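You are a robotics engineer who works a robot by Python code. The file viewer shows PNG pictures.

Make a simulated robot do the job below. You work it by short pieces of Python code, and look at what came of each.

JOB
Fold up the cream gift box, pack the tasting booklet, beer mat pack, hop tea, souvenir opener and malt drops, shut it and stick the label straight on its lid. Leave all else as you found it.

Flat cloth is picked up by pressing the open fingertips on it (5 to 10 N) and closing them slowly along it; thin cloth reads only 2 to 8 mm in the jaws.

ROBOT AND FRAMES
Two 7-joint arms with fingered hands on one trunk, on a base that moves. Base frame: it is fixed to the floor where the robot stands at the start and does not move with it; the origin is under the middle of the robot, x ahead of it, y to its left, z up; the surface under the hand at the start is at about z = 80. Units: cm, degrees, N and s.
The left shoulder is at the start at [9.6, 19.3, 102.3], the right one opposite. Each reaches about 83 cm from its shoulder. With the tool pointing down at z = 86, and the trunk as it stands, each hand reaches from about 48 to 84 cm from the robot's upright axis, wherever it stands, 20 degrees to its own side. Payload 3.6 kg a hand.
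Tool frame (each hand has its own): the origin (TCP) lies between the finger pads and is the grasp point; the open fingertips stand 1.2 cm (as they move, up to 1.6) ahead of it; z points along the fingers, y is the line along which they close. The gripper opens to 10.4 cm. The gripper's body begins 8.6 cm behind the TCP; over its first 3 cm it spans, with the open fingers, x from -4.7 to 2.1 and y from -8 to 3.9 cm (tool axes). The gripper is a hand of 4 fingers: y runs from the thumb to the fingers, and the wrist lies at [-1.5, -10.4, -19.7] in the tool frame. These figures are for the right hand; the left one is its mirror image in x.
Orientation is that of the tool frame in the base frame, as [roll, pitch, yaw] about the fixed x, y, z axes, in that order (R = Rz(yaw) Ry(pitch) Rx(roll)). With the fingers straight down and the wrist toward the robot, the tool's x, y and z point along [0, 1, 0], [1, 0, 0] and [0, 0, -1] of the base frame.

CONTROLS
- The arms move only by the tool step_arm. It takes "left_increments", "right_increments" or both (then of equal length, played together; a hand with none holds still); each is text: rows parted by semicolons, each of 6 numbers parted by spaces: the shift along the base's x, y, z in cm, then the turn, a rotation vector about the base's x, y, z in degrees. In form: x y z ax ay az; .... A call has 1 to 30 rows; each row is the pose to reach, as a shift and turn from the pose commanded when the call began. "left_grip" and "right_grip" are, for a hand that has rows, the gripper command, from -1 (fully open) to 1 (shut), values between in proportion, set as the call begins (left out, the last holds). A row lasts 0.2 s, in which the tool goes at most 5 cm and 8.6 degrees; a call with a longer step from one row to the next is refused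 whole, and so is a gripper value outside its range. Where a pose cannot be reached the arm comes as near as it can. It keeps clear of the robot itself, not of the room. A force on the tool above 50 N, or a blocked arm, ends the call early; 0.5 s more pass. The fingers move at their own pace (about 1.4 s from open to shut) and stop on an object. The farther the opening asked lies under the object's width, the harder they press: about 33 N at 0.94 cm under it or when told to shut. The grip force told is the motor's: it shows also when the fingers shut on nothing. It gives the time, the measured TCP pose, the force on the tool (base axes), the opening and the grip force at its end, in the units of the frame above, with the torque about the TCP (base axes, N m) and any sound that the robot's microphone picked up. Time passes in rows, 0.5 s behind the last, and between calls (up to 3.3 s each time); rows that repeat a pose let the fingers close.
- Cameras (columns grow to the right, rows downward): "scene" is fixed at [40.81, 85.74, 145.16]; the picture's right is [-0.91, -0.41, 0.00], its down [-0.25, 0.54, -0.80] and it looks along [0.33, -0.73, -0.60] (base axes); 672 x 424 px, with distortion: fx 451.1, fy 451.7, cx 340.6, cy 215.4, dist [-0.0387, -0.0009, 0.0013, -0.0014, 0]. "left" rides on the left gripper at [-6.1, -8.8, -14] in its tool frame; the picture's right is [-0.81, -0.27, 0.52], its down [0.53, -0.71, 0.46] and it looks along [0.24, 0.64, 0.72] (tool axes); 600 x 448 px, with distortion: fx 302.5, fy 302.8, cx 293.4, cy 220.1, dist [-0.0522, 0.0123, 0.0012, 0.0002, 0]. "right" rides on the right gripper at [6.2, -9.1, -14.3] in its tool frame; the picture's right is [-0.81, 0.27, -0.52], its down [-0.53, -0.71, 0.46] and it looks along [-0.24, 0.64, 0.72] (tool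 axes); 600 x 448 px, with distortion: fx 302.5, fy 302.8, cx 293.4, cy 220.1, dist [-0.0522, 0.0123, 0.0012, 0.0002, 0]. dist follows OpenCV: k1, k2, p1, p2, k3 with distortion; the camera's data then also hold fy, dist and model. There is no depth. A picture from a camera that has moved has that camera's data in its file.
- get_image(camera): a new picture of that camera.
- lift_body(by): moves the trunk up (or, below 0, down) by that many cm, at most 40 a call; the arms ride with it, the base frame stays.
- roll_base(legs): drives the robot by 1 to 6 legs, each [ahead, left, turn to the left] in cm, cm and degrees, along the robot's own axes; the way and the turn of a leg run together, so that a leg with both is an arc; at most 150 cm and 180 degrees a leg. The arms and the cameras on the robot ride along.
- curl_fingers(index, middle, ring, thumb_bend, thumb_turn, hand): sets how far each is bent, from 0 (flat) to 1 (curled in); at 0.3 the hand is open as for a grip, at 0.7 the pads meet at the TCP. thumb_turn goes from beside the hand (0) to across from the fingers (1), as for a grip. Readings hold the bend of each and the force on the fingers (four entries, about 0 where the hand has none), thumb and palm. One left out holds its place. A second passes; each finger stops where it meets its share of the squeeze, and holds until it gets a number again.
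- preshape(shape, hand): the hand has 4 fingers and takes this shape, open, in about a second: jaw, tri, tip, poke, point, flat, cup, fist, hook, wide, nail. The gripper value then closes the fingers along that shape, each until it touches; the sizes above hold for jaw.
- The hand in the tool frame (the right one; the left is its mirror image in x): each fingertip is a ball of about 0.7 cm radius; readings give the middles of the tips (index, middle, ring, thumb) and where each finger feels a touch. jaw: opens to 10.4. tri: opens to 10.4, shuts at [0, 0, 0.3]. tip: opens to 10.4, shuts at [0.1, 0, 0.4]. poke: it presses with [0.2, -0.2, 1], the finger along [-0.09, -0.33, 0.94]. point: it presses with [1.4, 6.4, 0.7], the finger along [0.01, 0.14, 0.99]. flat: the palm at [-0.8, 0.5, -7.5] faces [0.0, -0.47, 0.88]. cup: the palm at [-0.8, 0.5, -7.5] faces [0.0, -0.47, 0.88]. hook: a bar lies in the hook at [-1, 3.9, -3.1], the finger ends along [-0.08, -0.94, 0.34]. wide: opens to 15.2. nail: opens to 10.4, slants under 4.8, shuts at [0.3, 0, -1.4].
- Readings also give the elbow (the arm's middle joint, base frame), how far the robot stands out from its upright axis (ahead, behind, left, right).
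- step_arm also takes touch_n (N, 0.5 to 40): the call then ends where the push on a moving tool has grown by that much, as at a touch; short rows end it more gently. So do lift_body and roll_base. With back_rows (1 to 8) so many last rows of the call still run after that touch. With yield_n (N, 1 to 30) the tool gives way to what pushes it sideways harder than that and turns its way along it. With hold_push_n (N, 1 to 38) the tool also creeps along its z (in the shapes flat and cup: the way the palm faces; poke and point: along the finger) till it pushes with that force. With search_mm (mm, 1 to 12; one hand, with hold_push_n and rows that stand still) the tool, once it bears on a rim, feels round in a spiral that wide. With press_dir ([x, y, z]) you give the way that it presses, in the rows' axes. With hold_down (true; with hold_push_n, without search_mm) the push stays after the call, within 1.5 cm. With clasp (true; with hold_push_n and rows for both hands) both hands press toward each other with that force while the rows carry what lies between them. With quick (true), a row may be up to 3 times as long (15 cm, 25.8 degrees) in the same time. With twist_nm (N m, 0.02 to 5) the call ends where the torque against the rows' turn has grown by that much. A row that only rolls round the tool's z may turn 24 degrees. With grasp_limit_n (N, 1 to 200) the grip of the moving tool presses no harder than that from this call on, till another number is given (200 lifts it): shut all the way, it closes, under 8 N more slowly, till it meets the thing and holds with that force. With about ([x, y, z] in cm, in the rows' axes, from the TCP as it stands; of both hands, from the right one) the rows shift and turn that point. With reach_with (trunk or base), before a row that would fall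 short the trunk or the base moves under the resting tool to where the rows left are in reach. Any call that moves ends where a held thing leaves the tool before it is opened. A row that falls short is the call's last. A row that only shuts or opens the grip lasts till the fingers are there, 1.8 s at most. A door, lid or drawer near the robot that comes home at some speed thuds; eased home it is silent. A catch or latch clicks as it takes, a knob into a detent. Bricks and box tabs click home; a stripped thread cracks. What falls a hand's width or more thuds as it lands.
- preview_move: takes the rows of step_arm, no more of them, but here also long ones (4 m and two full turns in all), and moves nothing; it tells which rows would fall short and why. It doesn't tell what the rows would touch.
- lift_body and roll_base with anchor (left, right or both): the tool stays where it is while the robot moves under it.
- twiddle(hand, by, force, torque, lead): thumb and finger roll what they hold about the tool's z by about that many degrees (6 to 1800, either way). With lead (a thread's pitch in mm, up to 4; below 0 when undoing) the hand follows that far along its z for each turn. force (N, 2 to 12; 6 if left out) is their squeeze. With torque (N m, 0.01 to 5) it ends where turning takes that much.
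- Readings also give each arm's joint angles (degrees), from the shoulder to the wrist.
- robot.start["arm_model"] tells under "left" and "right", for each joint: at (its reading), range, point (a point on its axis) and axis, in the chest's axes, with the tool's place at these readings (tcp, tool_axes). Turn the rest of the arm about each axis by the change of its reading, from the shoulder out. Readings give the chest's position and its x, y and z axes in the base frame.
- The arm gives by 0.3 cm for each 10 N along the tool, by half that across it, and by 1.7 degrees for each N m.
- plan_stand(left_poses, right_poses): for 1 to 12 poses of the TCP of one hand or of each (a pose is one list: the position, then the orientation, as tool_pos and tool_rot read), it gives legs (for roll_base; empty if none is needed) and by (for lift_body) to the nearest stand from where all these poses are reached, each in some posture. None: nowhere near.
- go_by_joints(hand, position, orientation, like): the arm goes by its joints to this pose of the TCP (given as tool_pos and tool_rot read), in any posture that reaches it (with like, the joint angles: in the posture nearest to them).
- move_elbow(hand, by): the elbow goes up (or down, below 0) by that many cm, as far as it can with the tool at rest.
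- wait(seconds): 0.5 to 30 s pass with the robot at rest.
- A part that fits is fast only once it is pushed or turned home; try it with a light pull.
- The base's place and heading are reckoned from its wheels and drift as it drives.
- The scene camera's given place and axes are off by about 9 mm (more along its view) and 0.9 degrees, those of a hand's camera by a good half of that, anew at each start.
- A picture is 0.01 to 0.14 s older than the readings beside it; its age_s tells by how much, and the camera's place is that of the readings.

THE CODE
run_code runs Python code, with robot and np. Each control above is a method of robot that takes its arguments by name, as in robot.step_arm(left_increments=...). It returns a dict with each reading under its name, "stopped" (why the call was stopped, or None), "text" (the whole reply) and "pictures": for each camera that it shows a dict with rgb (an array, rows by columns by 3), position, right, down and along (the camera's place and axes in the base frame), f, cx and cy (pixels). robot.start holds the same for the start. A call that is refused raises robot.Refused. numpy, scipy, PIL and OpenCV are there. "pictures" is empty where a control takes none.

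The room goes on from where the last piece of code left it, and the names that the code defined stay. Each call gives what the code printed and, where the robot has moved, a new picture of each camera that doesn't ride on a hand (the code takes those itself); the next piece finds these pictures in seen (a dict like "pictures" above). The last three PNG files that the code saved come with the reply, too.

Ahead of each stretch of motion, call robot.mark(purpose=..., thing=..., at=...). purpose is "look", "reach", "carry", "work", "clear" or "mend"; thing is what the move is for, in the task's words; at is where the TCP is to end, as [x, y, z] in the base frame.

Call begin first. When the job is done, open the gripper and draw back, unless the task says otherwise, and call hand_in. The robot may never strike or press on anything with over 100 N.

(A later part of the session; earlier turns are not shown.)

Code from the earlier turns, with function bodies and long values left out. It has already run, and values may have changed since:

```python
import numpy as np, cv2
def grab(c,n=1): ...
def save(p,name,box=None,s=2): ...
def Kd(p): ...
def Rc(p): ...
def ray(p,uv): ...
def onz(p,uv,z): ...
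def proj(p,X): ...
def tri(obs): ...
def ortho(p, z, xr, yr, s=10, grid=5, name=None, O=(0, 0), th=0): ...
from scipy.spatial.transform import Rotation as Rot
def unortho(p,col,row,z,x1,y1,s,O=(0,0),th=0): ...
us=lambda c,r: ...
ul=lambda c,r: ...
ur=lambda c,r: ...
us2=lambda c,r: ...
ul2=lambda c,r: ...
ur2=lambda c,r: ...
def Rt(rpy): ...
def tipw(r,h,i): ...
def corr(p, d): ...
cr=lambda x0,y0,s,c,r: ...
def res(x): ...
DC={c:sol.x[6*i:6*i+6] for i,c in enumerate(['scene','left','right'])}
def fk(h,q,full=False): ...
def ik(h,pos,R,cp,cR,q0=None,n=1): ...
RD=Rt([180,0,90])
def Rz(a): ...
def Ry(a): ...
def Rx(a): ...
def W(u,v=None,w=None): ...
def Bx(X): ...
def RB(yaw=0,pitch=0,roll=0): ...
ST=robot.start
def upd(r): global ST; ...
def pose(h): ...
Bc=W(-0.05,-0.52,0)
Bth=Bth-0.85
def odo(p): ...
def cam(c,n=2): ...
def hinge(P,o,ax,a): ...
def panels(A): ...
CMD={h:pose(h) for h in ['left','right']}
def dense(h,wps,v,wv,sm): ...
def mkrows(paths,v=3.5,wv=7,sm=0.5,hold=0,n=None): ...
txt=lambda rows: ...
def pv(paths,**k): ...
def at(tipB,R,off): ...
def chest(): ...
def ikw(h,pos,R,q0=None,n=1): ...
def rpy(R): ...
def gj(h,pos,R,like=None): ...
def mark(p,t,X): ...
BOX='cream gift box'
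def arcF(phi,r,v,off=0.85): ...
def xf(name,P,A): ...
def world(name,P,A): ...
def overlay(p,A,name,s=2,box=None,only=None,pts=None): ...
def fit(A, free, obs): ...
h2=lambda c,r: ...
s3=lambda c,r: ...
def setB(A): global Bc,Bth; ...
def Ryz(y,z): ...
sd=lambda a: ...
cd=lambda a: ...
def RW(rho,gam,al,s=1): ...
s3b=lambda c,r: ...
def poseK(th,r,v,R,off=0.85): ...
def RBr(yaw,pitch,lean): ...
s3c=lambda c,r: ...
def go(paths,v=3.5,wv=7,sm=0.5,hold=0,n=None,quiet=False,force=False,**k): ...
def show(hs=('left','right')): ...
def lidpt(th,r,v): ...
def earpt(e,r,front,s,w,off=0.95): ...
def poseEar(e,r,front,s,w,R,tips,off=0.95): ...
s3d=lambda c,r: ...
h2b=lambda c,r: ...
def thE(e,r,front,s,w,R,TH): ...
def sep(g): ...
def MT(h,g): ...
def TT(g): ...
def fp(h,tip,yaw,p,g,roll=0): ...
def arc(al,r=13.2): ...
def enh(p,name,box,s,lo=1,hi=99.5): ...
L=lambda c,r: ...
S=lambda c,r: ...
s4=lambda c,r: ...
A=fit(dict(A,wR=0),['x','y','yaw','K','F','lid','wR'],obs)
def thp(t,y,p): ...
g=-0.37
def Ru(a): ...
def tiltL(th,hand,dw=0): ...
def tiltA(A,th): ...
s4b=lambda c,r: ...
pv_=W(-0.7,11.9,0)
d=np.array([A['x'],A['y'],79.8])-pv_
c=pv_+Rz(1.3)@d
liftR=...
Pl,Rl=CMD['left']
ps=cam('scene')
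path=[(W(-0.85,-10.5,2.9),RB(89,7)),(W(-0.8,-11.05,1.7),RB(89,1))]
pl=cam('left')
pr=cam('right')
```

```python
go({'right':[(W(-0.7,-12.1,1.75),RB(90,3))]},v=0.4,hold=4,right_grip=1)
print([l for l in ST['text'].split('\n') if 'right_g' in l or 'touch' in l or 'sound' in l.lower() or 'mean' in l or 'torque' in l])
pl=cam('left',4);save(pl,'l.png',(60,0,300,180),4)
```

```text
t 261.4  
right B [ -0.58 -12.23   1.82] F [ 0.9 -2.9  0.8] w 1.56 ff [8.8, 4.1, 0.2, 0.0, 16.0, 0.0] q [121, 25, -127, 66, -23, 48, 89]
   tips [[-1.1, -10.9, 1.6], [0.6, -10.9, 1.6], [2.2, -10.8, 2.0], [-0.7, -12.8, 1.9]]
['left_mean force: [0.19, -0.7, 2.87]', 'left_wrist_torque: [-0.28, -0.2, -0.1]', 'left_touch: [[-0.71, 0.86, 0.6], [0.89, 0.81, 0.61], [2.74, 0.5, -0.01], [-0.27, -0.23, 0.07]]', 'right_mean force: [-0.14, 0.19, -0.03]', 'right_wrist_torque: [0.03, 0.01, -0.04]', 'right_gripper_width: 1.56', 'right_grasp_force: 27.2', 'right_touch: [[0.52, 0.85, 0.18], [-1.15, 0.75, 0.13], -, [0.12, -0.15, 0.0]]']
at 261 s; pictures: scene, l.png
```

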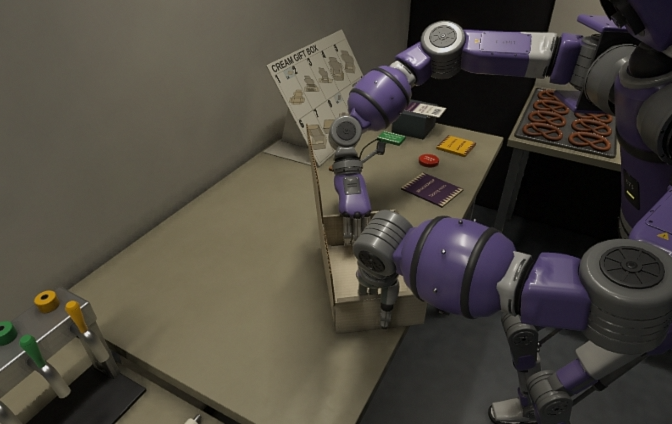

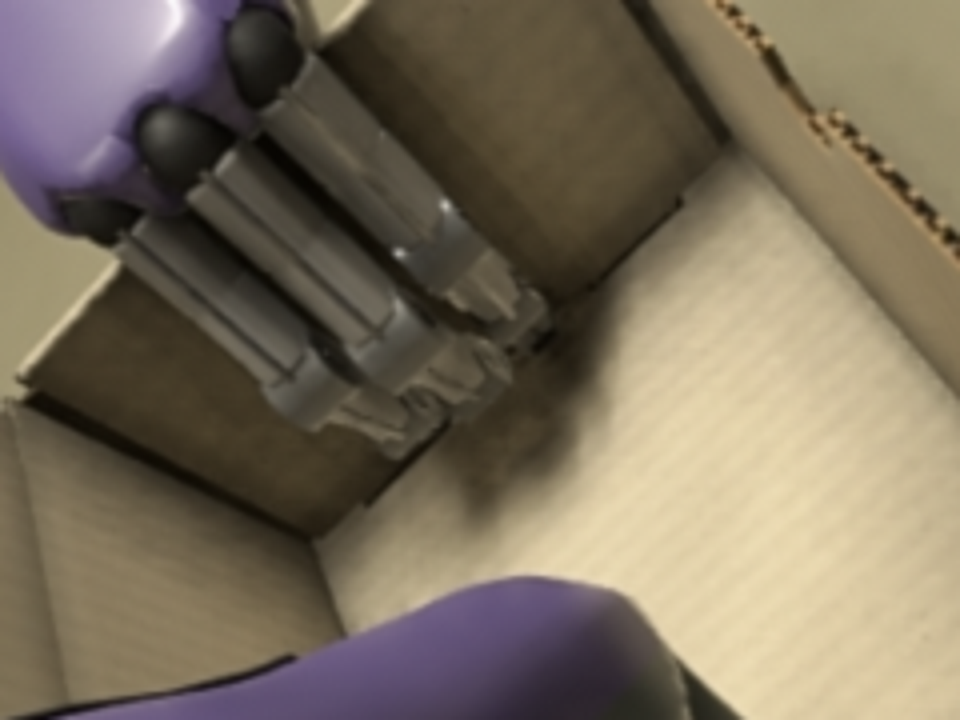

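```python
CMD['left']=pose('left')
PL,RL=pose('left');PR,RR=pose('right');show()
c0=Bc.copy();th0=Bth;c1=np.array([67.0,16.0,79.8]);th1=26.0
def mv(P,R,f,dz,ex=np.eye(3)):
    a=(th1-th0)*f;return (c0+(c1-c0)*f+Rz(a)@(P-c0)+[0,0,dz],Rz(a)@ex@R)
pl_=[mv(PL,RL,0.1,0.5,Ru(-6)),mv(PL,RL,0.9,0.5,Ru(-15)),mv(PL,RL,1,0.1,Ru(-16))]
pr_=[mv(PR,RR,0.1,0.4),mv(PR,RR,0.9,0.4),mv(PR,RR,1,0.0)]
# same timing for both hands
N=7;s=np.linspace(0,1,N+1)[1:];s=3*s**2-2*s**3
def rows_from(h,poses): return np.array([np.r_[p-CMD[h][0],Rot.from_matrix(R@CMD[h][1].T).as_rotvec(degrees=True)] for p,R in poses])
PLs=[mv(PL,RL,f,0.5*np.sin(np.pi*min(1,(i+1)/N))**0.5+0.1,Ru(-16*f)) for i,f in enumerate(s)]
PRs=[mv(PR,RR,f,0.45*np.sin(np.pi*min(1,(i+1)/N))**0.5-0.05) for i,f in enumerate(s)]
CMD['right']=pose('right')
rl,rr=rows_from('left',PLs),rows_from('right',PRs);print(rl.round(2),rr.round(2))
print(robot.preview_move(left_increments=txt(rl),right_increments=txt(rr))['text'][:200])
```

```text
t 261.4  
left B [-0.51 11.81  2.25] F [-0.2  2.   2.5] w 0.75 ff [19.0, 8.2, 3.4, 0.1, 33.0, 0.0] q [104, 42, -88, 81, -82, 67, 126]
   tips [[-1.3, 10.7, 1.5], [0.5, 10.6, 1.8], [2.2, 10.6, 2.1], [-0.8, 12.5, 2.3]]
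right B [ -0.58 -12.23   1.82] F [ 0.9 -2.9  0.8] w 1.56 ff [8.8, 4.1, 0.2, 0.0, 16.0, 0.0] q [121, 25, -127, 66, -23, 48, 89]
   tips [[-1.1, -10.9, 1.6], [0.6, -10.9, 1.6], [2.2, -10.8, 2.0], [-0.7, -12.8, 1.9]]
[[  0.28  -0.33   0.43  -0.76  -0.46  -0.31]
 [  1.01  -1.19   0.54  -2.72  -1.63  -1.09]
 [  2.01  -2.37   0.59  -5.43  -3.19  -2.17]
 [  3.11  -3.65   0.59  -8.42  -4.83  -3.33]
 [  4.11  -4.84   0.54 -11.19  -6.28  -4.4 ]
 [  4.85  -5.7    0.43 -13.24  -7.31  -5.17]
 [  5.14  -6.04   0.1  -14.03  -7.7   -5.47]] [[ 0.17 -0.4   0.25  0.    0.   -0.31]
 [ 0.62 -1.42  0.35 -0.    0.   -1.09]
 [ 1.23 -2.82  0.39 -0.    0.   -2.17]
 [ 1.89 -4.35  0.39 -0.    0.   -3.34]
 [ 2.49 -5.74  0.35 -0.    0.   -4.42]
 [ 2.94 -6.75  0.25 -0.    0.   -5.2 ]
 [ 3.11 -7.15 -0.05 -0.   -0.   -5.51]]
every row is in reach
left fingertips at the last pose, as now bent (base frame): [[61.0, 24.9, 81.8], [62.7, 25.6, 82.1], [64.2, 26.4, 82.4], [60.6, 26.8, 82.0]]
right fingertips at the last pose, as
at 261 s; pictures: scene
```

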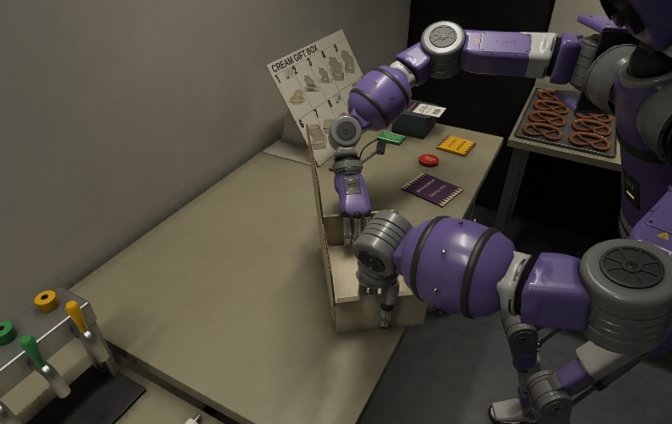

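```python
mark('carry',BOX,PRs[-1][0])
upd(robot.step_arm(left_increments=txt(rl),right_increments=txt(rr)))
A.update(x=67.0,y=16.0,yaw=26.0,sR=90,aR=90,bR=90,eFR=90,eKR=90);setB(A)
CMD['left']=pose('left');CMD['right']=pose('right');show()
print([l for l in ST['text'].split('\n') if 'right_g' in l or 'touch' in l])
ps=cam('scene',4);save(ps,'s.png',(330,90,520,230),6)
```

```text
t 263.2  
left B [-0.48 12.06  2.81] F [-0.1  7.7  9.9] w 0.7 ff [18.8, 5.8, 2.4, 0.1, 34.2, 0.0] q [99, 34, -80, 71, -71, 65, 112]
   tips [[-1.1, 10.9, 2.5], [0.5, 10.8, 2.6], [2.1, 11.0, 3.0], [-0.7, 12.7, 2.5]]
right B [ -0.59 -11.97   2.12] F [-1.  -2.3  6.8] w 0.93 ff [17.3, 8.5, 4.1, 0.0, 31.1, 0.0] q [122, 35, -127, 69, -24, 50, 87]
   tips [[-0.7, -10.9, 2.1], [0.6, -10.8, 1.9], [2.2, -10.7, 2.2], [-0.4, -12.7, 2.0]]
['left_touch: [[-0.72, 0.79, 0.31], [1.16, 0.58, 0.24], [2.67, 0.42, -0.05], [-0.23, -0.16, 0.18]]', 'right_gripper_width: 0.93', 'right_grasp_force: 32.8', 'right_touch: [[0.05, 0.7, 0.17], [-1.2, 0.77, 0.27], [-2.79, 0.79, -0.1], [-0.06, -0.18, 0.05]]']
at 263 s; pictures: scene, s.png
```

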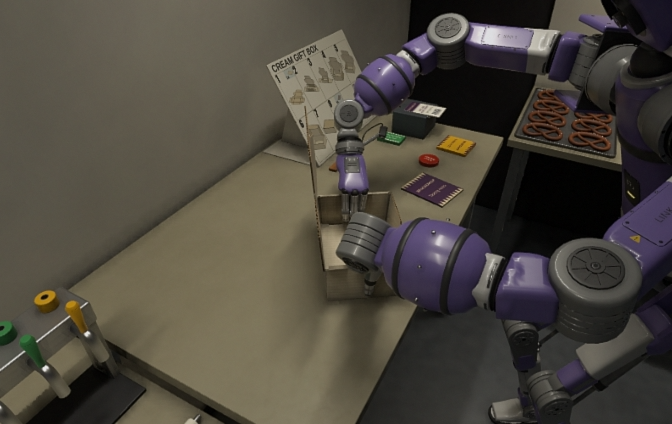

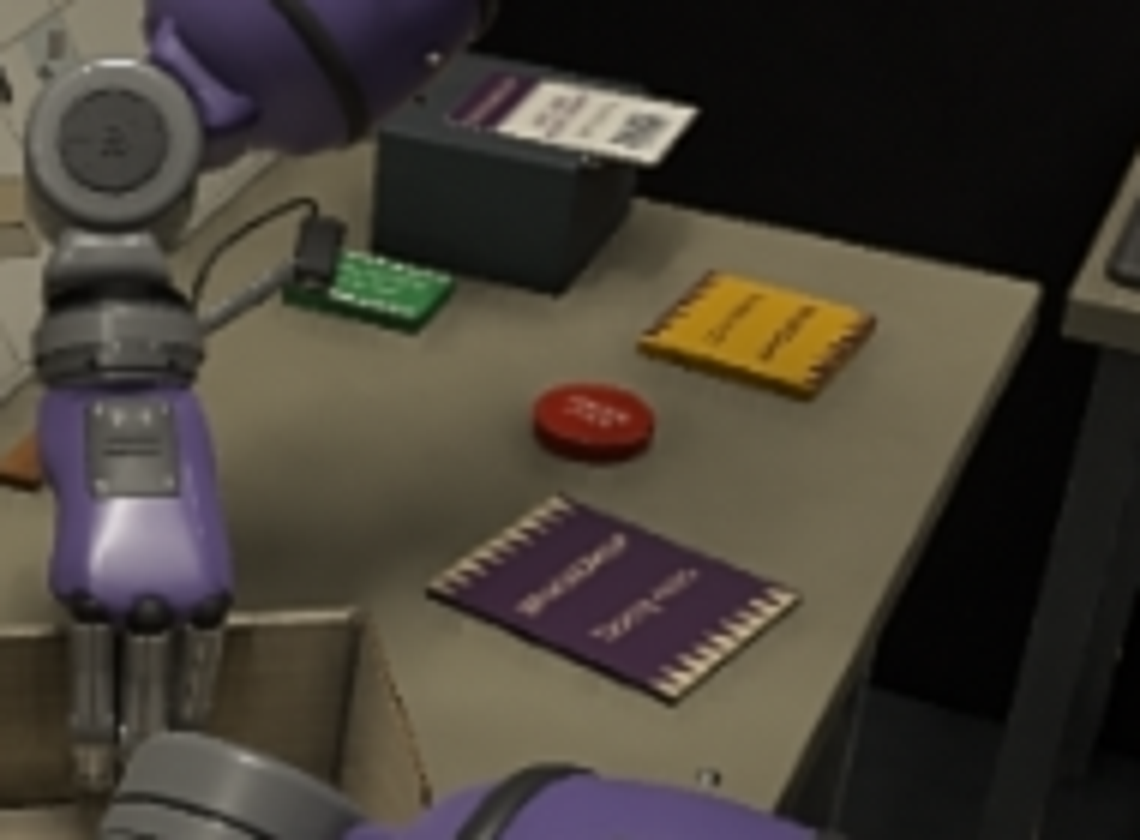

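```python
S6=lambda c,r:cr(330,90,6,c,r)
def quad(p,pts,z):
    Q=onz(p,pts,z);e=np.roll(Q,-1,0)-Q
    print(Q[:,:2].round(1).tolist(),'sides',np.linalg.norm(e,axis=1).round(2),'ang',np.degrees(np.arctan2(e[:,1],e[:,0])).round(1),'c',Q.mean(0).round(2));return Q
Qb=quad(ps,[S6(427,589),S6(560,493),S6(804,596),S6(672,698)],80.35)
Qm=quad(ps,[S6(637,341),S6(711,269),S6(878,312),S6(811,386)],80.9)
print(onz(ps,[S6(594,415),S6(533,415),S6(655,415)],81.2).round(1))
print(onz(ps,[S6(1040,287),S6(778,808),S6(640,197)],79.8).round(1))
print(ps['position'],[ (k,v) for k,v in DC.items()])
```

```text
[[66.4, -12.4], [63.1, -22.6], [51.1, -18.5], [54.7, -8.5]] sides [10.79 12.75 10.58 12.34] ang [-107.6  160.8   70.2  -18.3] c [ 58.83 -15.49  80.35]
[[63.2, -37.8], [61.5, -47.3], [52.5, -46.0], [54.3, -36.6]] sides [9.72 9.06 9.5  9.01] ang [-100.1  171.4   79.6   -7.2] c [ 57.87 -41.92  80.9 ]
[[ 63.2 -28.9  81.2]
 [ 65.9 -27.7  81.2]
 [ 60.5 -30.1  81.2]]
[[ 45.2 -54.8  79.8]
 [ 49.2  -3.5  79.8]
 [ 67.4 -57.   79.8]]
[ 42.17266059  85.07552797 144.54238738] [('scene', array([0.13396859, 0.51251978, 0.09555264, 0.04731221, 0.12578898,
       0.86641256])), ('left', array([ 0.15291883,  0.1232961 , -0.35453782,  0.11542589, -0.05698544,
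       -1.52485938])), ('right', array([-0.10337469, -0.62296741, -0.06725231,  0.03194795,  0.44117357,
        0.56009108]))]
at 263 s; pictures: none, as the robot has not moved
```

```python
def RA(yaw,pitch=0,roll=0): return Rz(yaw)@Ry(-pitch)@Rx(roll)@RD
cb=np.array([58.8,-15.5,79.8])
Rg=RA(71.3,0,0)
mark('clear',BOX,W(-0.6,-12,11.5))
# ease the pinches open while starting to rise
go({'left':[(W(-0.5,11.7,3.3),RB(-93,0))],'right':[(W(-0.6,-11.7,2.6),RB(90,2))]},n=2,left_grip=0.35,right_grip=0.35,quiet=True)
pl=cam('left');save(pl,'l.png',(60,0,400,240),3)
mark('reach','tasting booklet',cb+[0,0,9])
go({'left':[(W(-0.5,11.8,11.5),RB(-92,0)),(W(-1.5,17,14),RB(-86,3)),(W(-2,21.5,14),RB(-82,5))],
    'right':[(W(-0.6,-11.8,11.5),RB(90,0)),(W(-4,-17,13.5),RB(80,0)),(cb+[1.5,2.5,11],RA(76)),(cb+[0,0,8],Rg)]},v=3.6,sm=0.4)
print(ST['right_elbow'])
upd(robot.preshape(shape='wide',hand='right'));print(ST['right_fingertips'],ST['right_gripper_width'])
pr=cam('right',4);save(pr,'r.png');pl=cam('left',4);overlay(pl,A,'l2.png')
```

```text
t 268.2  
left B [-2.24 21.27 13.74] F [-0.2  0.2  0.2] w 3.4 ff [0.1, 0.0, 0.0, 0.0, 0.0, 0.0] q [104, 54, -75, 86, -65, 67, 123]
   tips [[-2.5, 18.8, 13.6], [-0.8, 19.1, 13.5], [0.8, 19.1, 13.9], [-2.6, 23.7, 13.3]]
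right B [-21.11 -24.74   7.68] F [-0.6  0.3  0.3] w 3.5 ff [0.0, 0.0, 0.1, 0.1, 0.1, 0.1] q [138, 101, -127, 134, -97, 43, 166]
   tips [[-19.8, -22.6, 7.3], [-18.7, -23.9, 7.3], [-17.4, -25.0, 7.6], [-22.9, -26.5, 7.4]]
[40.78, -49.36, 113.1]
[[0.64, 8.07, -1.33], [-1.1, 8.22, -1.24], [-2.71, 8.1, -1.51], [-0.2, -8.31, -1.33]] 15.05
at 269 s; pictures: scene, l.png, r.png, l2.png
```

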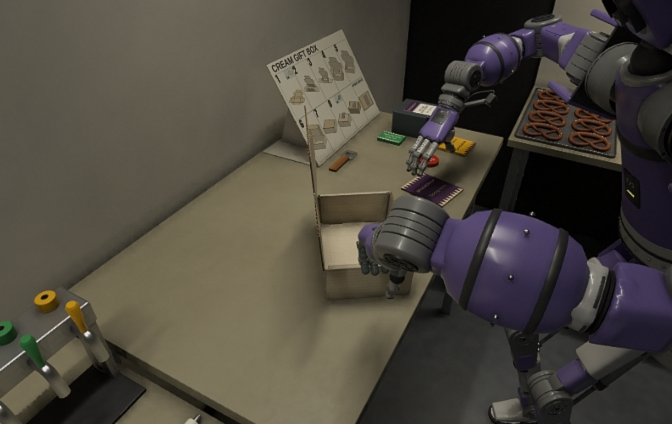

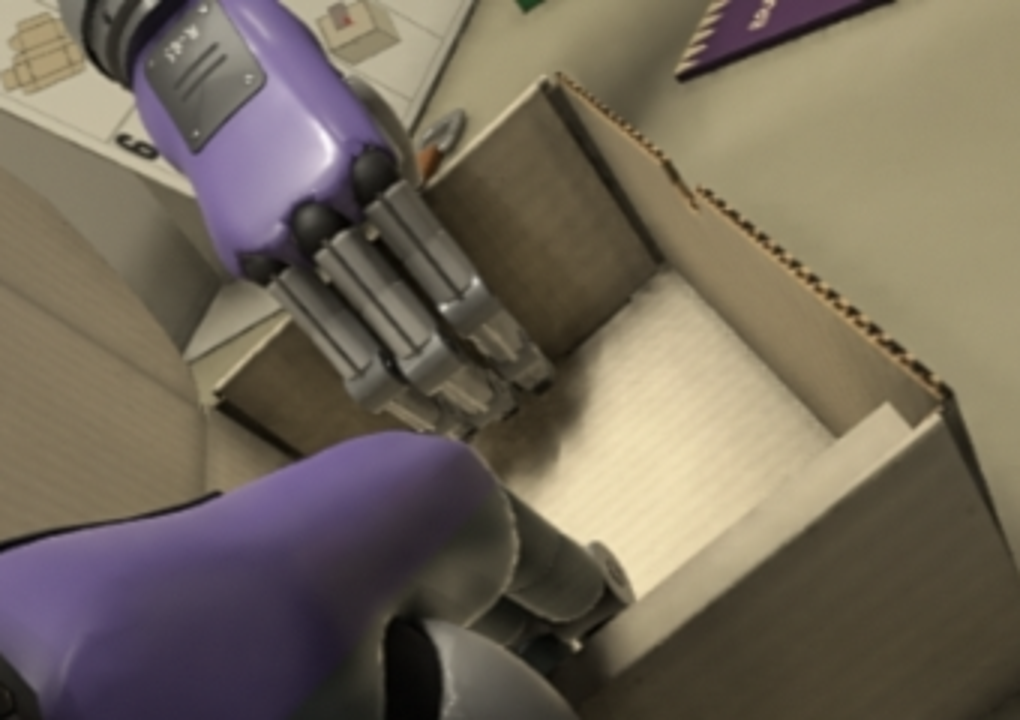

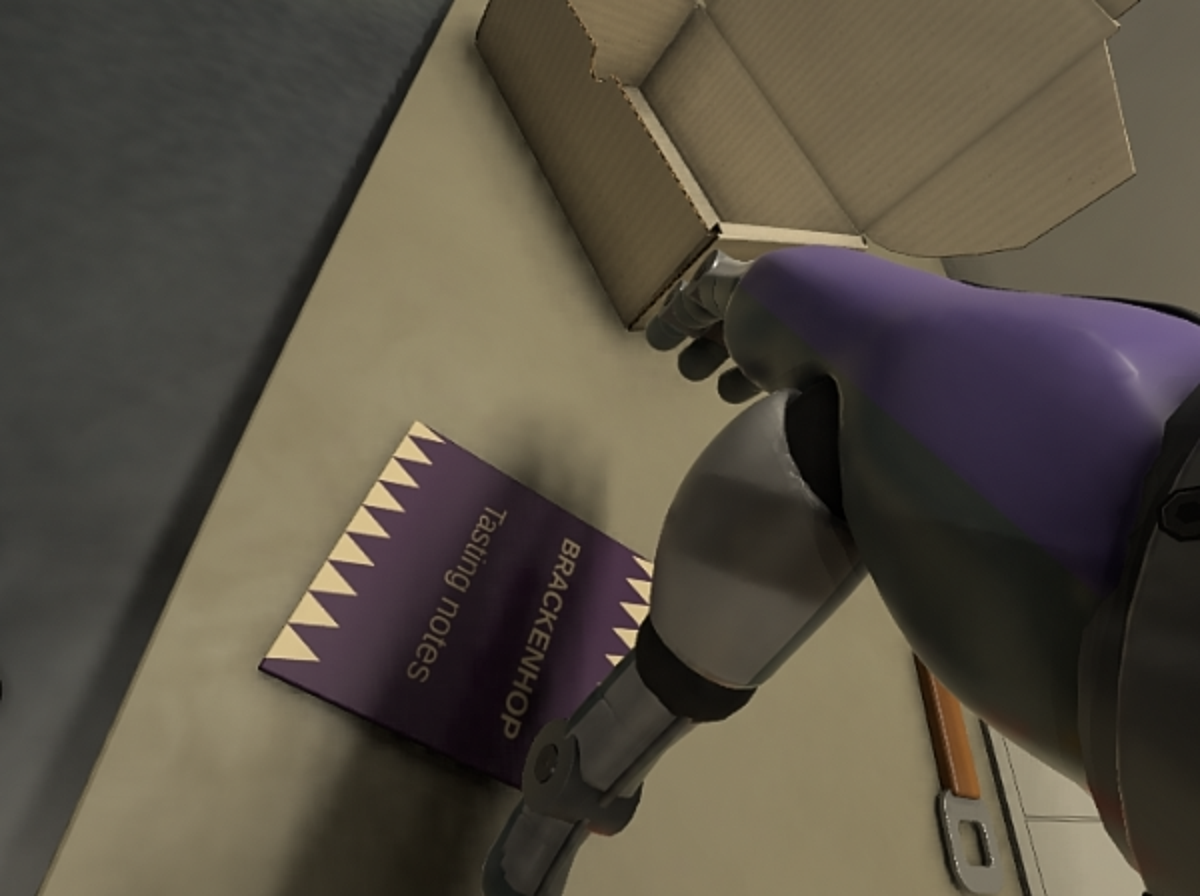

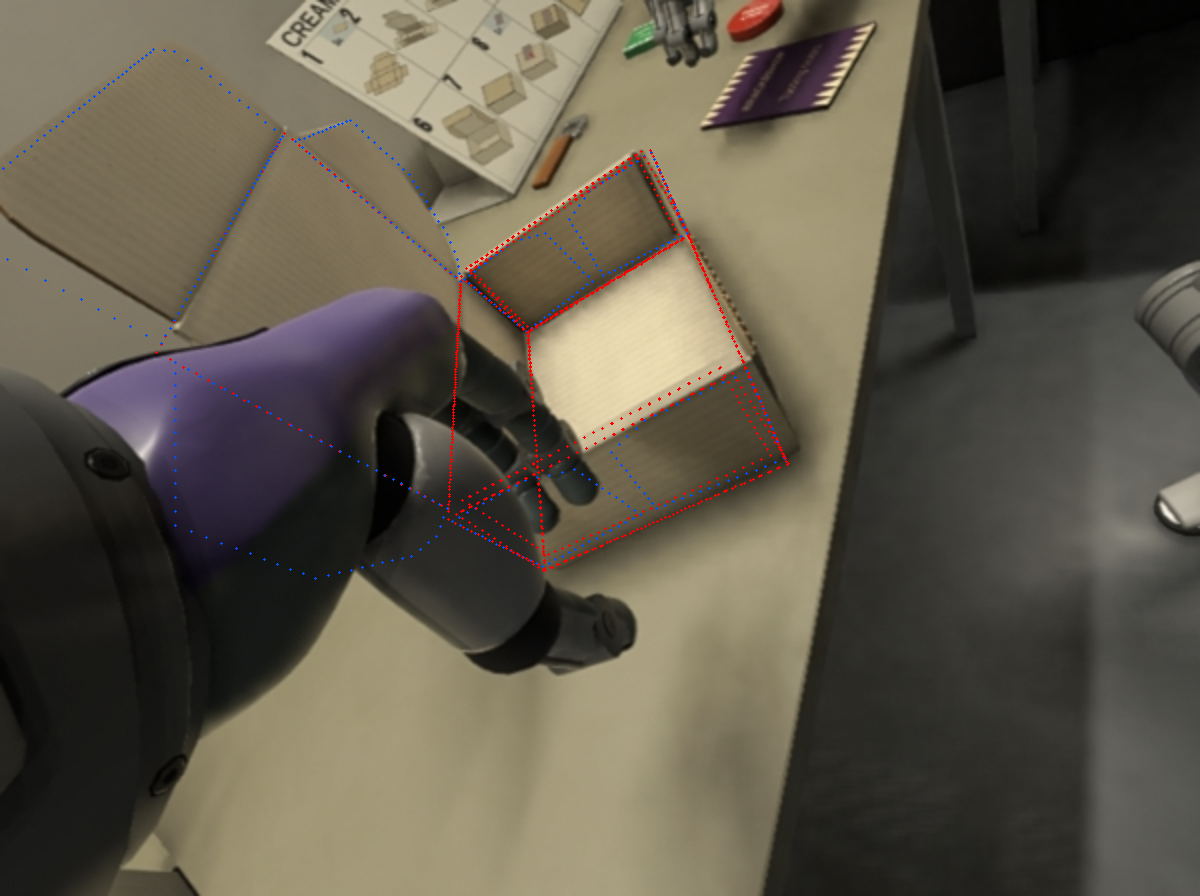

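```python
for z in (80.25,80.4):
    print(z,onz(pr,[h2(419,421),h2(259,663),h2(650,559),h2(519,778)],z).round(2).tolist())
print(tri([(pr,h2(419,421)),(pl,h2(829,107))]),tri([(pr,h2(259,663)),(pl,h2(876,22))]))
print(tri([(pr,h2(419,421)),(ps,S6(672,698))]),tri([(pr,h2(259,663)),(ps,S6(804,596))]))
enh(pr,'r.png',(115,300,275,410),7)
print(robot.start['arm_model']['right'] if False else [(j['range']) for j in robot.start['arm_model']['right']['joints']] if 'joints' in robot.start['arm_model']['right'] else robot.start['arm_model']['right'])
ikw('right',cb+[0,0,1],Rg);ikw('right',W(0.7,3,1.5),RB(90,0))
```

```text
80.25 [[55.09, -8.61, 80.25], [51.65, -18.53, 80.25], [66.4, -12.25, 80.25], [60.43, -21.26, 80.25]]
80.4 [[55.06, -8.71, 80.4], [51.64, -18.56, 80.4], [66.29, -12.32, 80.4], [60.36, -21.27, 80.4]]
(array([54.91893068, -8.70373082, 80.3383627 ]), [array([-1.9, -0.2]), array([-1. ,  0.2])]) (array([ 51.60464352, -18.58429441,  80.52727342]), [array([-0.5,  0. ]), array([-0.2,  0.1])])
(array([54.88626697, -8.65474338, 80.28076435]), [array([-2.4, -0.4]), array([-0.7, -0.3])]) (array([ 51.37559384, -18.55538757,  80.29310196]), [array([-4.9, -0.3]), array([-1. , -0.3])])
{'at': [21.92, 120.31, 36.24, 113.29, 100.13, -65.44, 42.62], 'range': [[-66.0, 170.0], [-23.0, 147.0], [-147.0, 147.0], [2.0, 144.0], [-164.0, 164.0], [-115.0, 115.0], [-172.0, 172.0]], 'point': [[2.0, -12.46, 0.0], [2.0, -19.26, 0.0], [0.24, -27.34, 4.38], [-2.25, -45.33, 16.87], [3.3, -41.62, 23.86], [14.79, -29.57, 34.17], [20.07, -29.58, 32.63]], 'axis': [[0.0, -1.0, 0.0], [-0.9277, 0.0, -0.3733], [-0.1884, -0.8633, 0.4682], [-0.8084, 0.407, 0.4253], [0.5867, 0.6154, 0.5263], [0.1889, -0.736, 0.65], [0.9601, -0.0006, -0.2797]], 'slides': [False, False, False, False, False, False, False], 'tcp':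 [34.96, -28.08, 24.62], 'tool_axes': [[0.0007, 1.0, 0.0001], [0.8012, -0.0006, 0.5984], [0.5984, -0.0003, -0.8012]]}
right q [  65.   92.  -72.  128. -106.   24.  171.] err 0.03 margin 1 elbowB [-48. -48.  36.] wristB [-27. -33.  21.]
right q [ 99.  20. -83.  63. -75.  59. 121.] err 0.0 margin 43 elbowB [-21. -25.  26.] wristB [ 2. -7. 21.]
at 269 s; pictures: r.png
```

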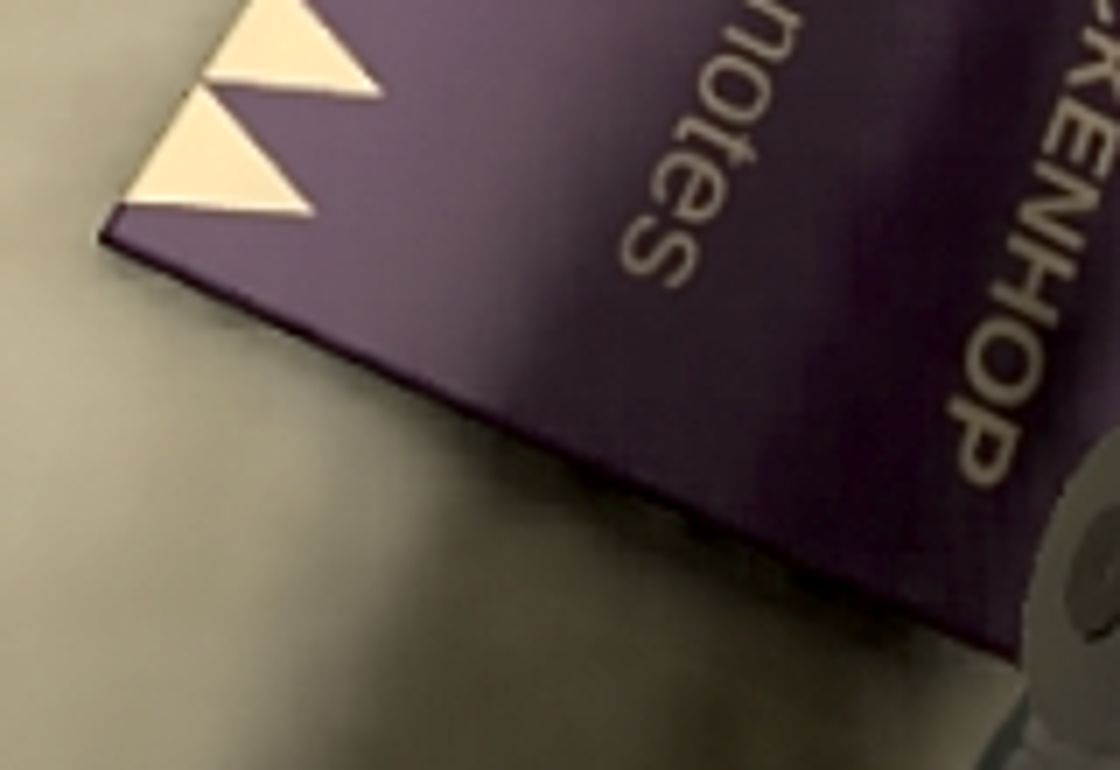

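```python
cb=np.array([59.15,-15.5,79.8]);Rg=RA(72,0,3)
mark('reach','tasting booklet',cb+[0,0,1])
go({'right':[(cb+[0,0,3.5],Rg),(cb+[0,0,1.4],Rg,1.2)]},v=2.5,right_grip=-0.6)
print(ST['right_fingertips'],ST['right_gripper_width'],[tipw(ST,'right',i).round(2).tolist() for i in range(4)])
pr=cam('right');save(pr,'r.png')
```

```text
t 270.8  
right B [-20.88 -24.92   1.19] F [ 0.8  0.4 -0.3] w 12.04 ff [0.1, 0.0, 0.1, 0.0, 0.1, 0.0] q [130, 92, -134, 125, -95, 28, 162]
   tips [[-16.9, -20.0, 1.3], [-15.7, -21.0, 1.1], [-14.0, -22.0, 1.5], [-24.9, -29.1, 1.2]]
[[0.59, 6.31, -0.12], [-1.04, 6.42, 0.01], [-2.85, 6.89, -0.51], [-0.01, -5.76, -0.02]] 12.04 [[60.59, -9.38, 81.13], [62.16, -9.78, 80.91], [64.05, -9.91, 81.34], [57.36, -21.02, 81.02]]
at 271 s; pictures: scene, r.png
```

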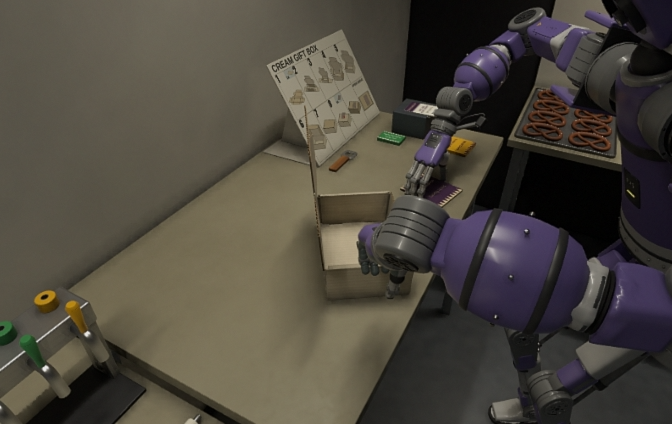

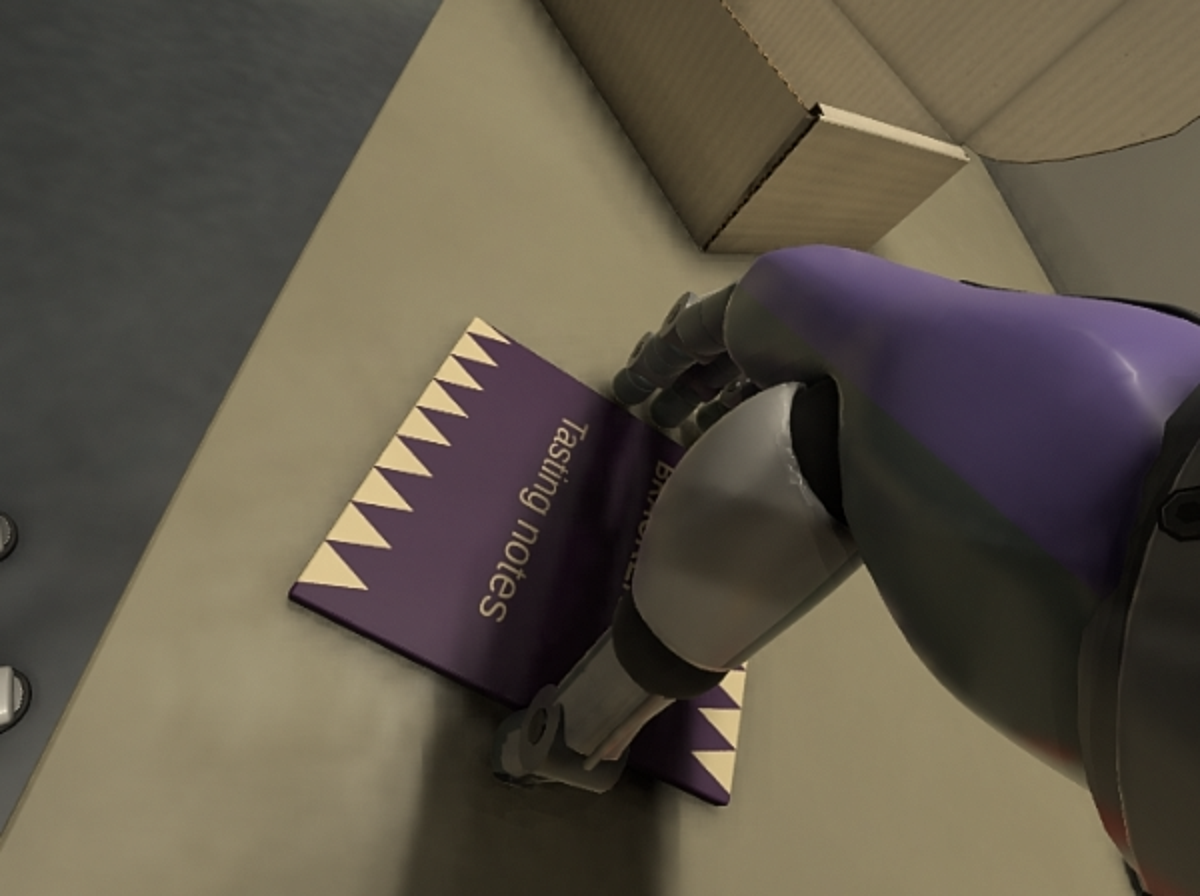

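```python
yv=Rg[:,1]*[1,1,0]
go({'right':[(cb-0.25*yv+[0,0,1.3],Rg),(cb-0.25*yv+[0,0,-0.3],Rg)]},v=0.4,right_grip=-0.7,touch_n=3)
print(ST['right_fingertips'],ST['right_gripper_width'],[tipw(ST,'right',i).round(2).tolist() for i in range(4)])
pr=cam('right');save(pr,'r.png')
```

```text
t 272.2 stopped in row 4 (right hand): the force on the tool changed by as much as was asked; the commanded pose now lies on the row's line, as far along as the tool got ["stopped in row 4 (right hand): the force on the tool changed by as much as was asked; the commanded pose now lies on the row's line, as far along as the tool got"]
right B [-21.01 -25.1    0.59] F [-0.4 -0.5  0.7] w 12.73 ff [0.1, 0.8, 0.0, 0.0, 0.1, 0.1] q [129, 92, -134, 125, -95, 28, 160]
   tips [[-16.5, -19.6, 1.0], [-15.1, -20.7, 0.9], [-13.9, -21.9, 1.3], [-26.0, -30.2, 1.1]]
[[0.61, 7.07, -0.41], [-1.16, 7.25, -0.4], [-2.8, 7.22, -0.81], [0.01, -7.16, -0.49]] 12.73 [[60.78, -8.87, 80.83], [62.52, -9.26, 80.73], [64.08, -9.81, 81.05], [56.89, -22.57, 80.88]]
at 272 s; pictures: scene, r.png
```

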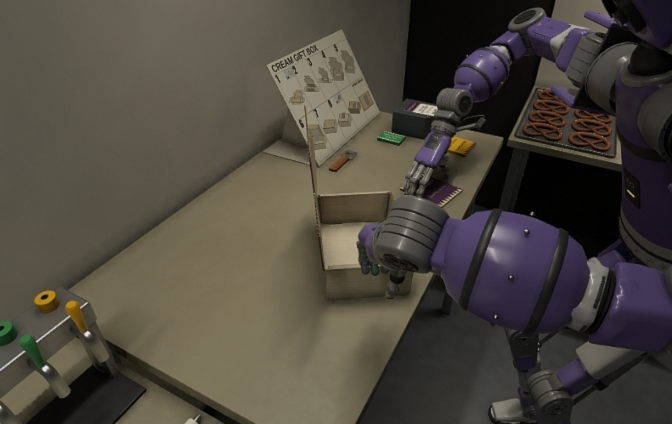

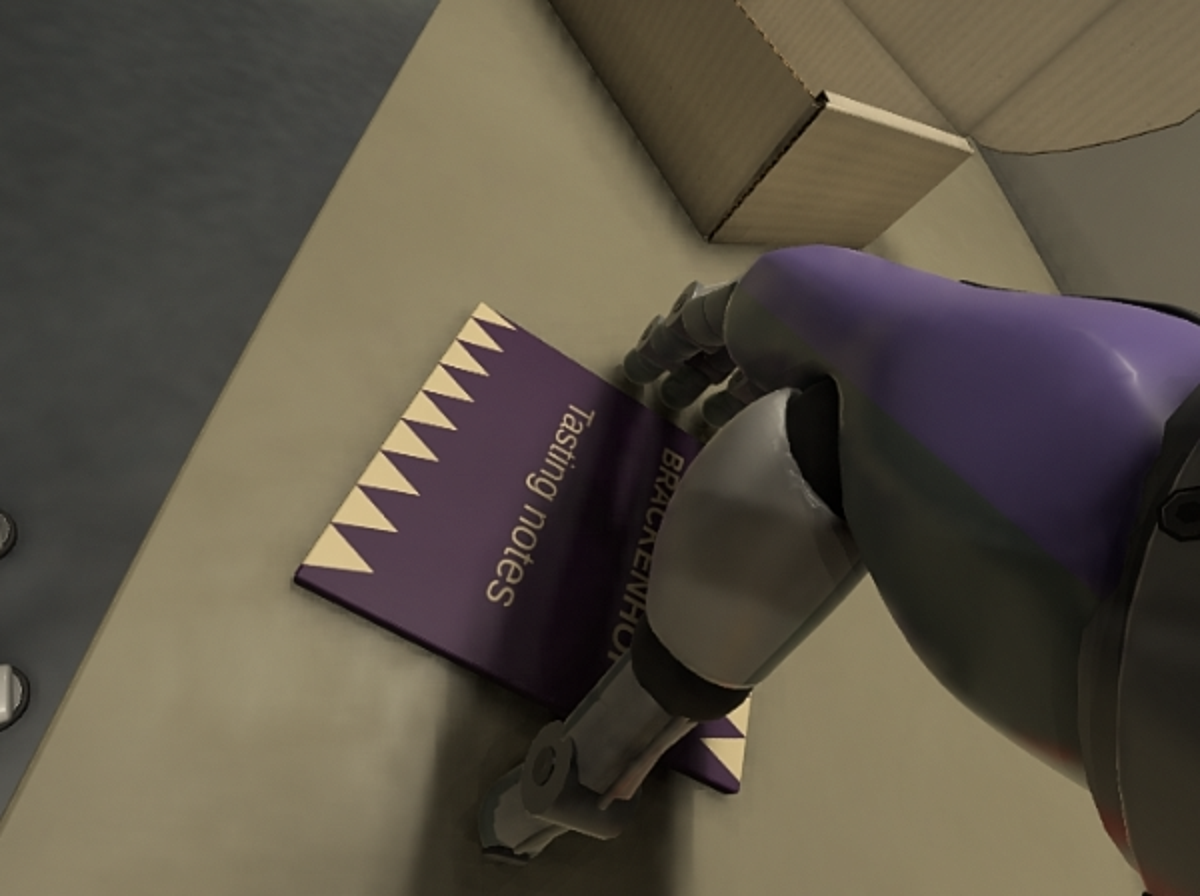

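```python
P=CMD['right'][0]
go({'right':[(P+0.15*yv,Rg)]},hold=5,right_grip=1,grasp_limit_n=18,hold_push_n=5)
print(ST['right_fingertips'],ST['right_gripper_width'],ST['right_grasp_force'],ST['right_touch'],[tipw(ST,'right',i).round(2).tolist() for i in range(4)])
pr=cam('right');save(pr,'r.png')
```

```text
right off by 0.54 1.0
t 273.9  
right B [-20.74 -24.94   1.1 ] F [2.  1.5 7.2] w 10.64 ff [0.4, 6.4, 0.0, 0.1, 0.5, 0.1] q [129, 93, -134, 125, -95, 27, 160]
   tips [[-17.4, -20.6, 0.9], [-15.4, -21.1, 1.0], [-14.8, -22.8, 1.1], [-25.2, -29.5, 1.1]]
[[0.6, 5.49, 0.3], [-1.14, 6.48, 0.15], [-2.82, 5.66, -0.03], [-0.01, -6.37, -0.07]] 10.64 0.1 [[0.66, 5.08, 0.71], [-1.55, 6.86, 0.91], None, [-0.03, -5.71, 0.28]] [[60.42, -10.1, 80.71], [62.38, -9.7, 80.8], [63.73, -11.01, 80.89], [57.32, -21.57, 80.87]]
at 274 s; pictures: scene, r.png
```

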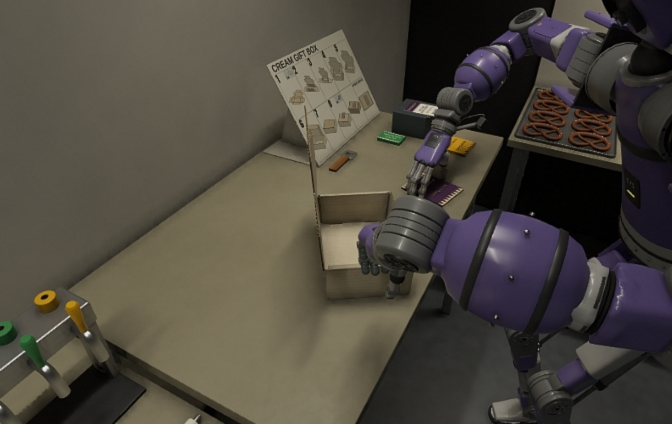

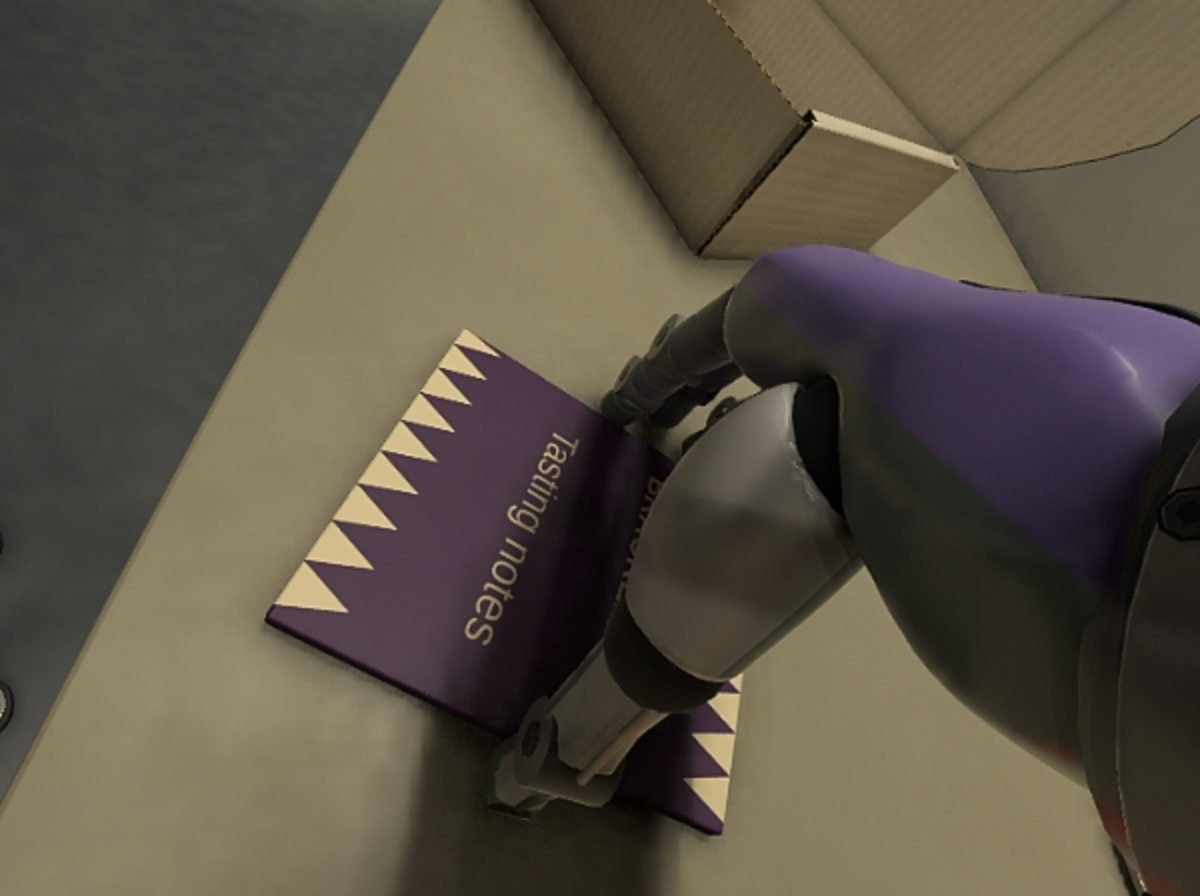

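```python
P=CMD['right'][0]
go({'right':[(P,CMD['right'][1])]},hold=2,right_grip=1,hold_push_n=2)
print(ST['right_fingertips'],ST['right_gripper_width'],ST['right_grasp_force'],ST['right_touch'],[tipw(ST,'right',i).round(2).tolist() for i in range(4)])
pr=cam('right');save(pr,'r.png')
```

```text
right off by 0.3 0.9
t 275.0  
right B [-20.7  -25.01   1.39] F [1.9 1.1 8.3] w 9.07 ff [6.9, 1.6, 0.9, 0.0, 7.1, 0.0] q [130, 93, -133, 125, -95, 29, 161]
   tips [[-17.5, -20.9, 1.0], [-16.0, -21.7, 1.0], [-14.9, -23.1, 1.2], [-24.8, -29.2, 1.3]]
[[0.54, 5.23, 0.43], [-1.06, 5.66, 0.35], [-2.82, 5.38, 0.07], [0.02, -5.82, 0.06]] 9.07 4.7 [[0.56, 5.02, 0.58], [-1.46, 5.79, 1.08], [-2.83, 5.0, 0.51], [0.01, -5.5, 0.56]] [[60.46, -10.41, 80.79], [62.12, -10.5, 80.79], [63.71, -11.32, 80.98], [57.52, -21.07, 81.13]]
at 275 s; pictures: scene, r.png
```

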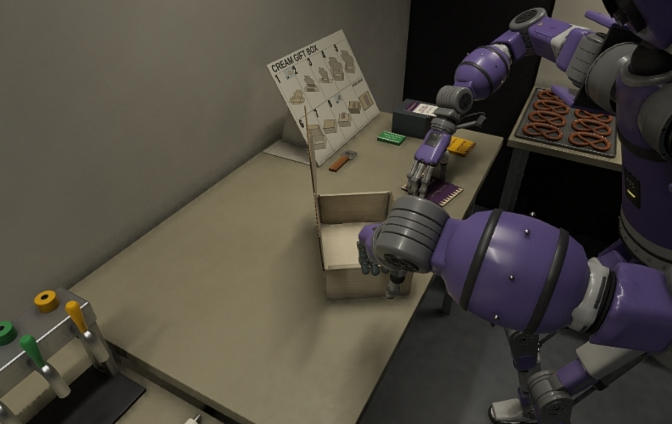

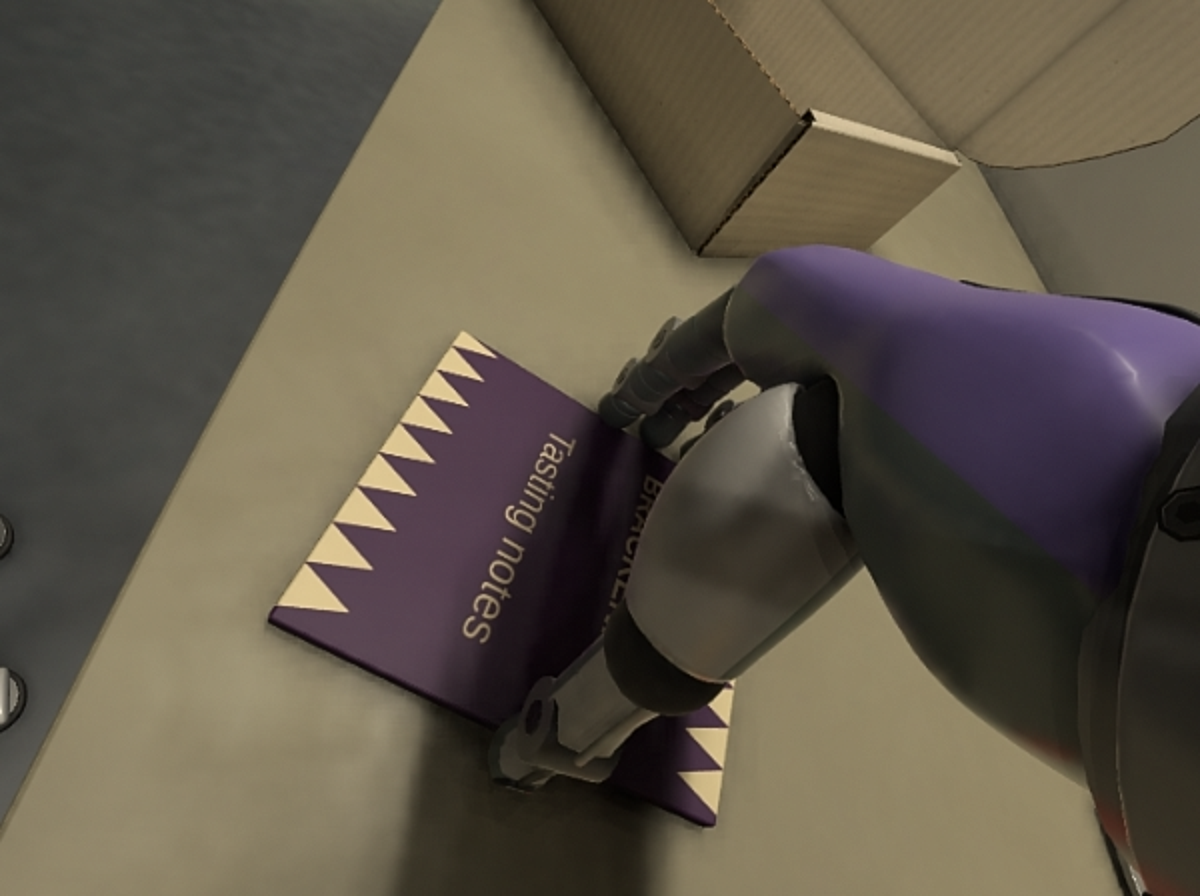

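```python
mark('mend','tasting booklet',pose('right')[0])
P,R=pose('right');print(rpy(R),rpy(Rg))
ax=R[:,0]
Rn=Rot.from_rotvec(ax*np.radians(-2.3)).as_matrix()@R
print((Rn@np.array([0,-5.85,0.06]))[2],(Rn@np.array([0.55,5.6,0.4]))[2],(Rn@np.array([-1.1,5.7,0.38]))[2])
go({'right':[(P+[0,0,-0.05],Rn)]},hold=2,right_grip=-0.56)
print(rpy(pose('right')[1]),ST['right_fingertips'],ST['right_gripper_width'],ST['right_grasp_force'],ST['right_touch'],[tipw(ST,'right',i).round(2).tolist() for i in range(4)])
```

```text
[180.0, -2.9, 161.8] [180.0, -3.0, 162.0]
-0.2943452155779331 -0.14688956752580734 -0.20640158316849277
t 276.9  
right B [-20.91 -25.15   1.14] F [0.2 0.4 5. ] w 12.09 ff [0.1, 0.1, 0.0, 0.1, 5.2, 0.1] q [129, 94, -133, 125, -93, 27, 158]
   tips [[-16.7, -19.9, 1.5], [-15.5, -21.1, 1.3], [-14.3, -22.4, 1.6], [-25.9, -30.2, 1.4]]
[178.3, -2.9, 161.9] [[0.64, 6.67, -0.09], [-1.05, 6.63, -0.01], [-2.77, 6.61, -0.44], [0.11, -7.1, -0.47]] 12.09 0.1 [None, None, None, [-0.13, -7.39, 0.15]] [[60.71, -9.24, 81.26], [62.3, -9.8, 81.09], [63.94, -10.37, 81.43], [56.93, -22.5, 81.2]]
at 277 s; pictures: scene
```

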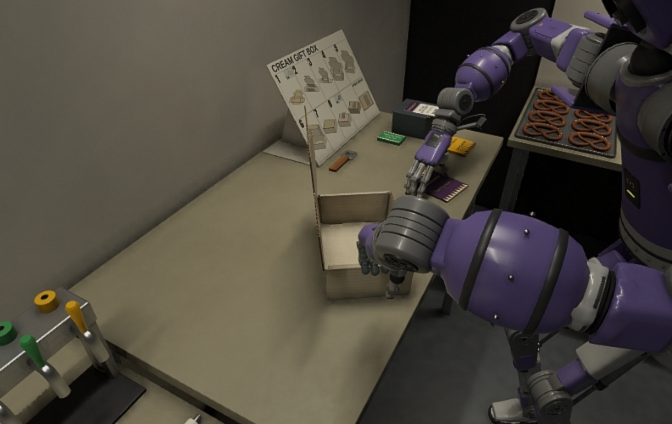

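```python
pr=cam('right',4);save(pr,'r.png');ps=cam('scene',4);save(ps,'s.png',(380,150,490,220),9);pl=cam('left',4);save(pl,'l.png',(320,0,480,90),6)
```

```text
at 277 s; pictures: r.png, s.png, l.png
```

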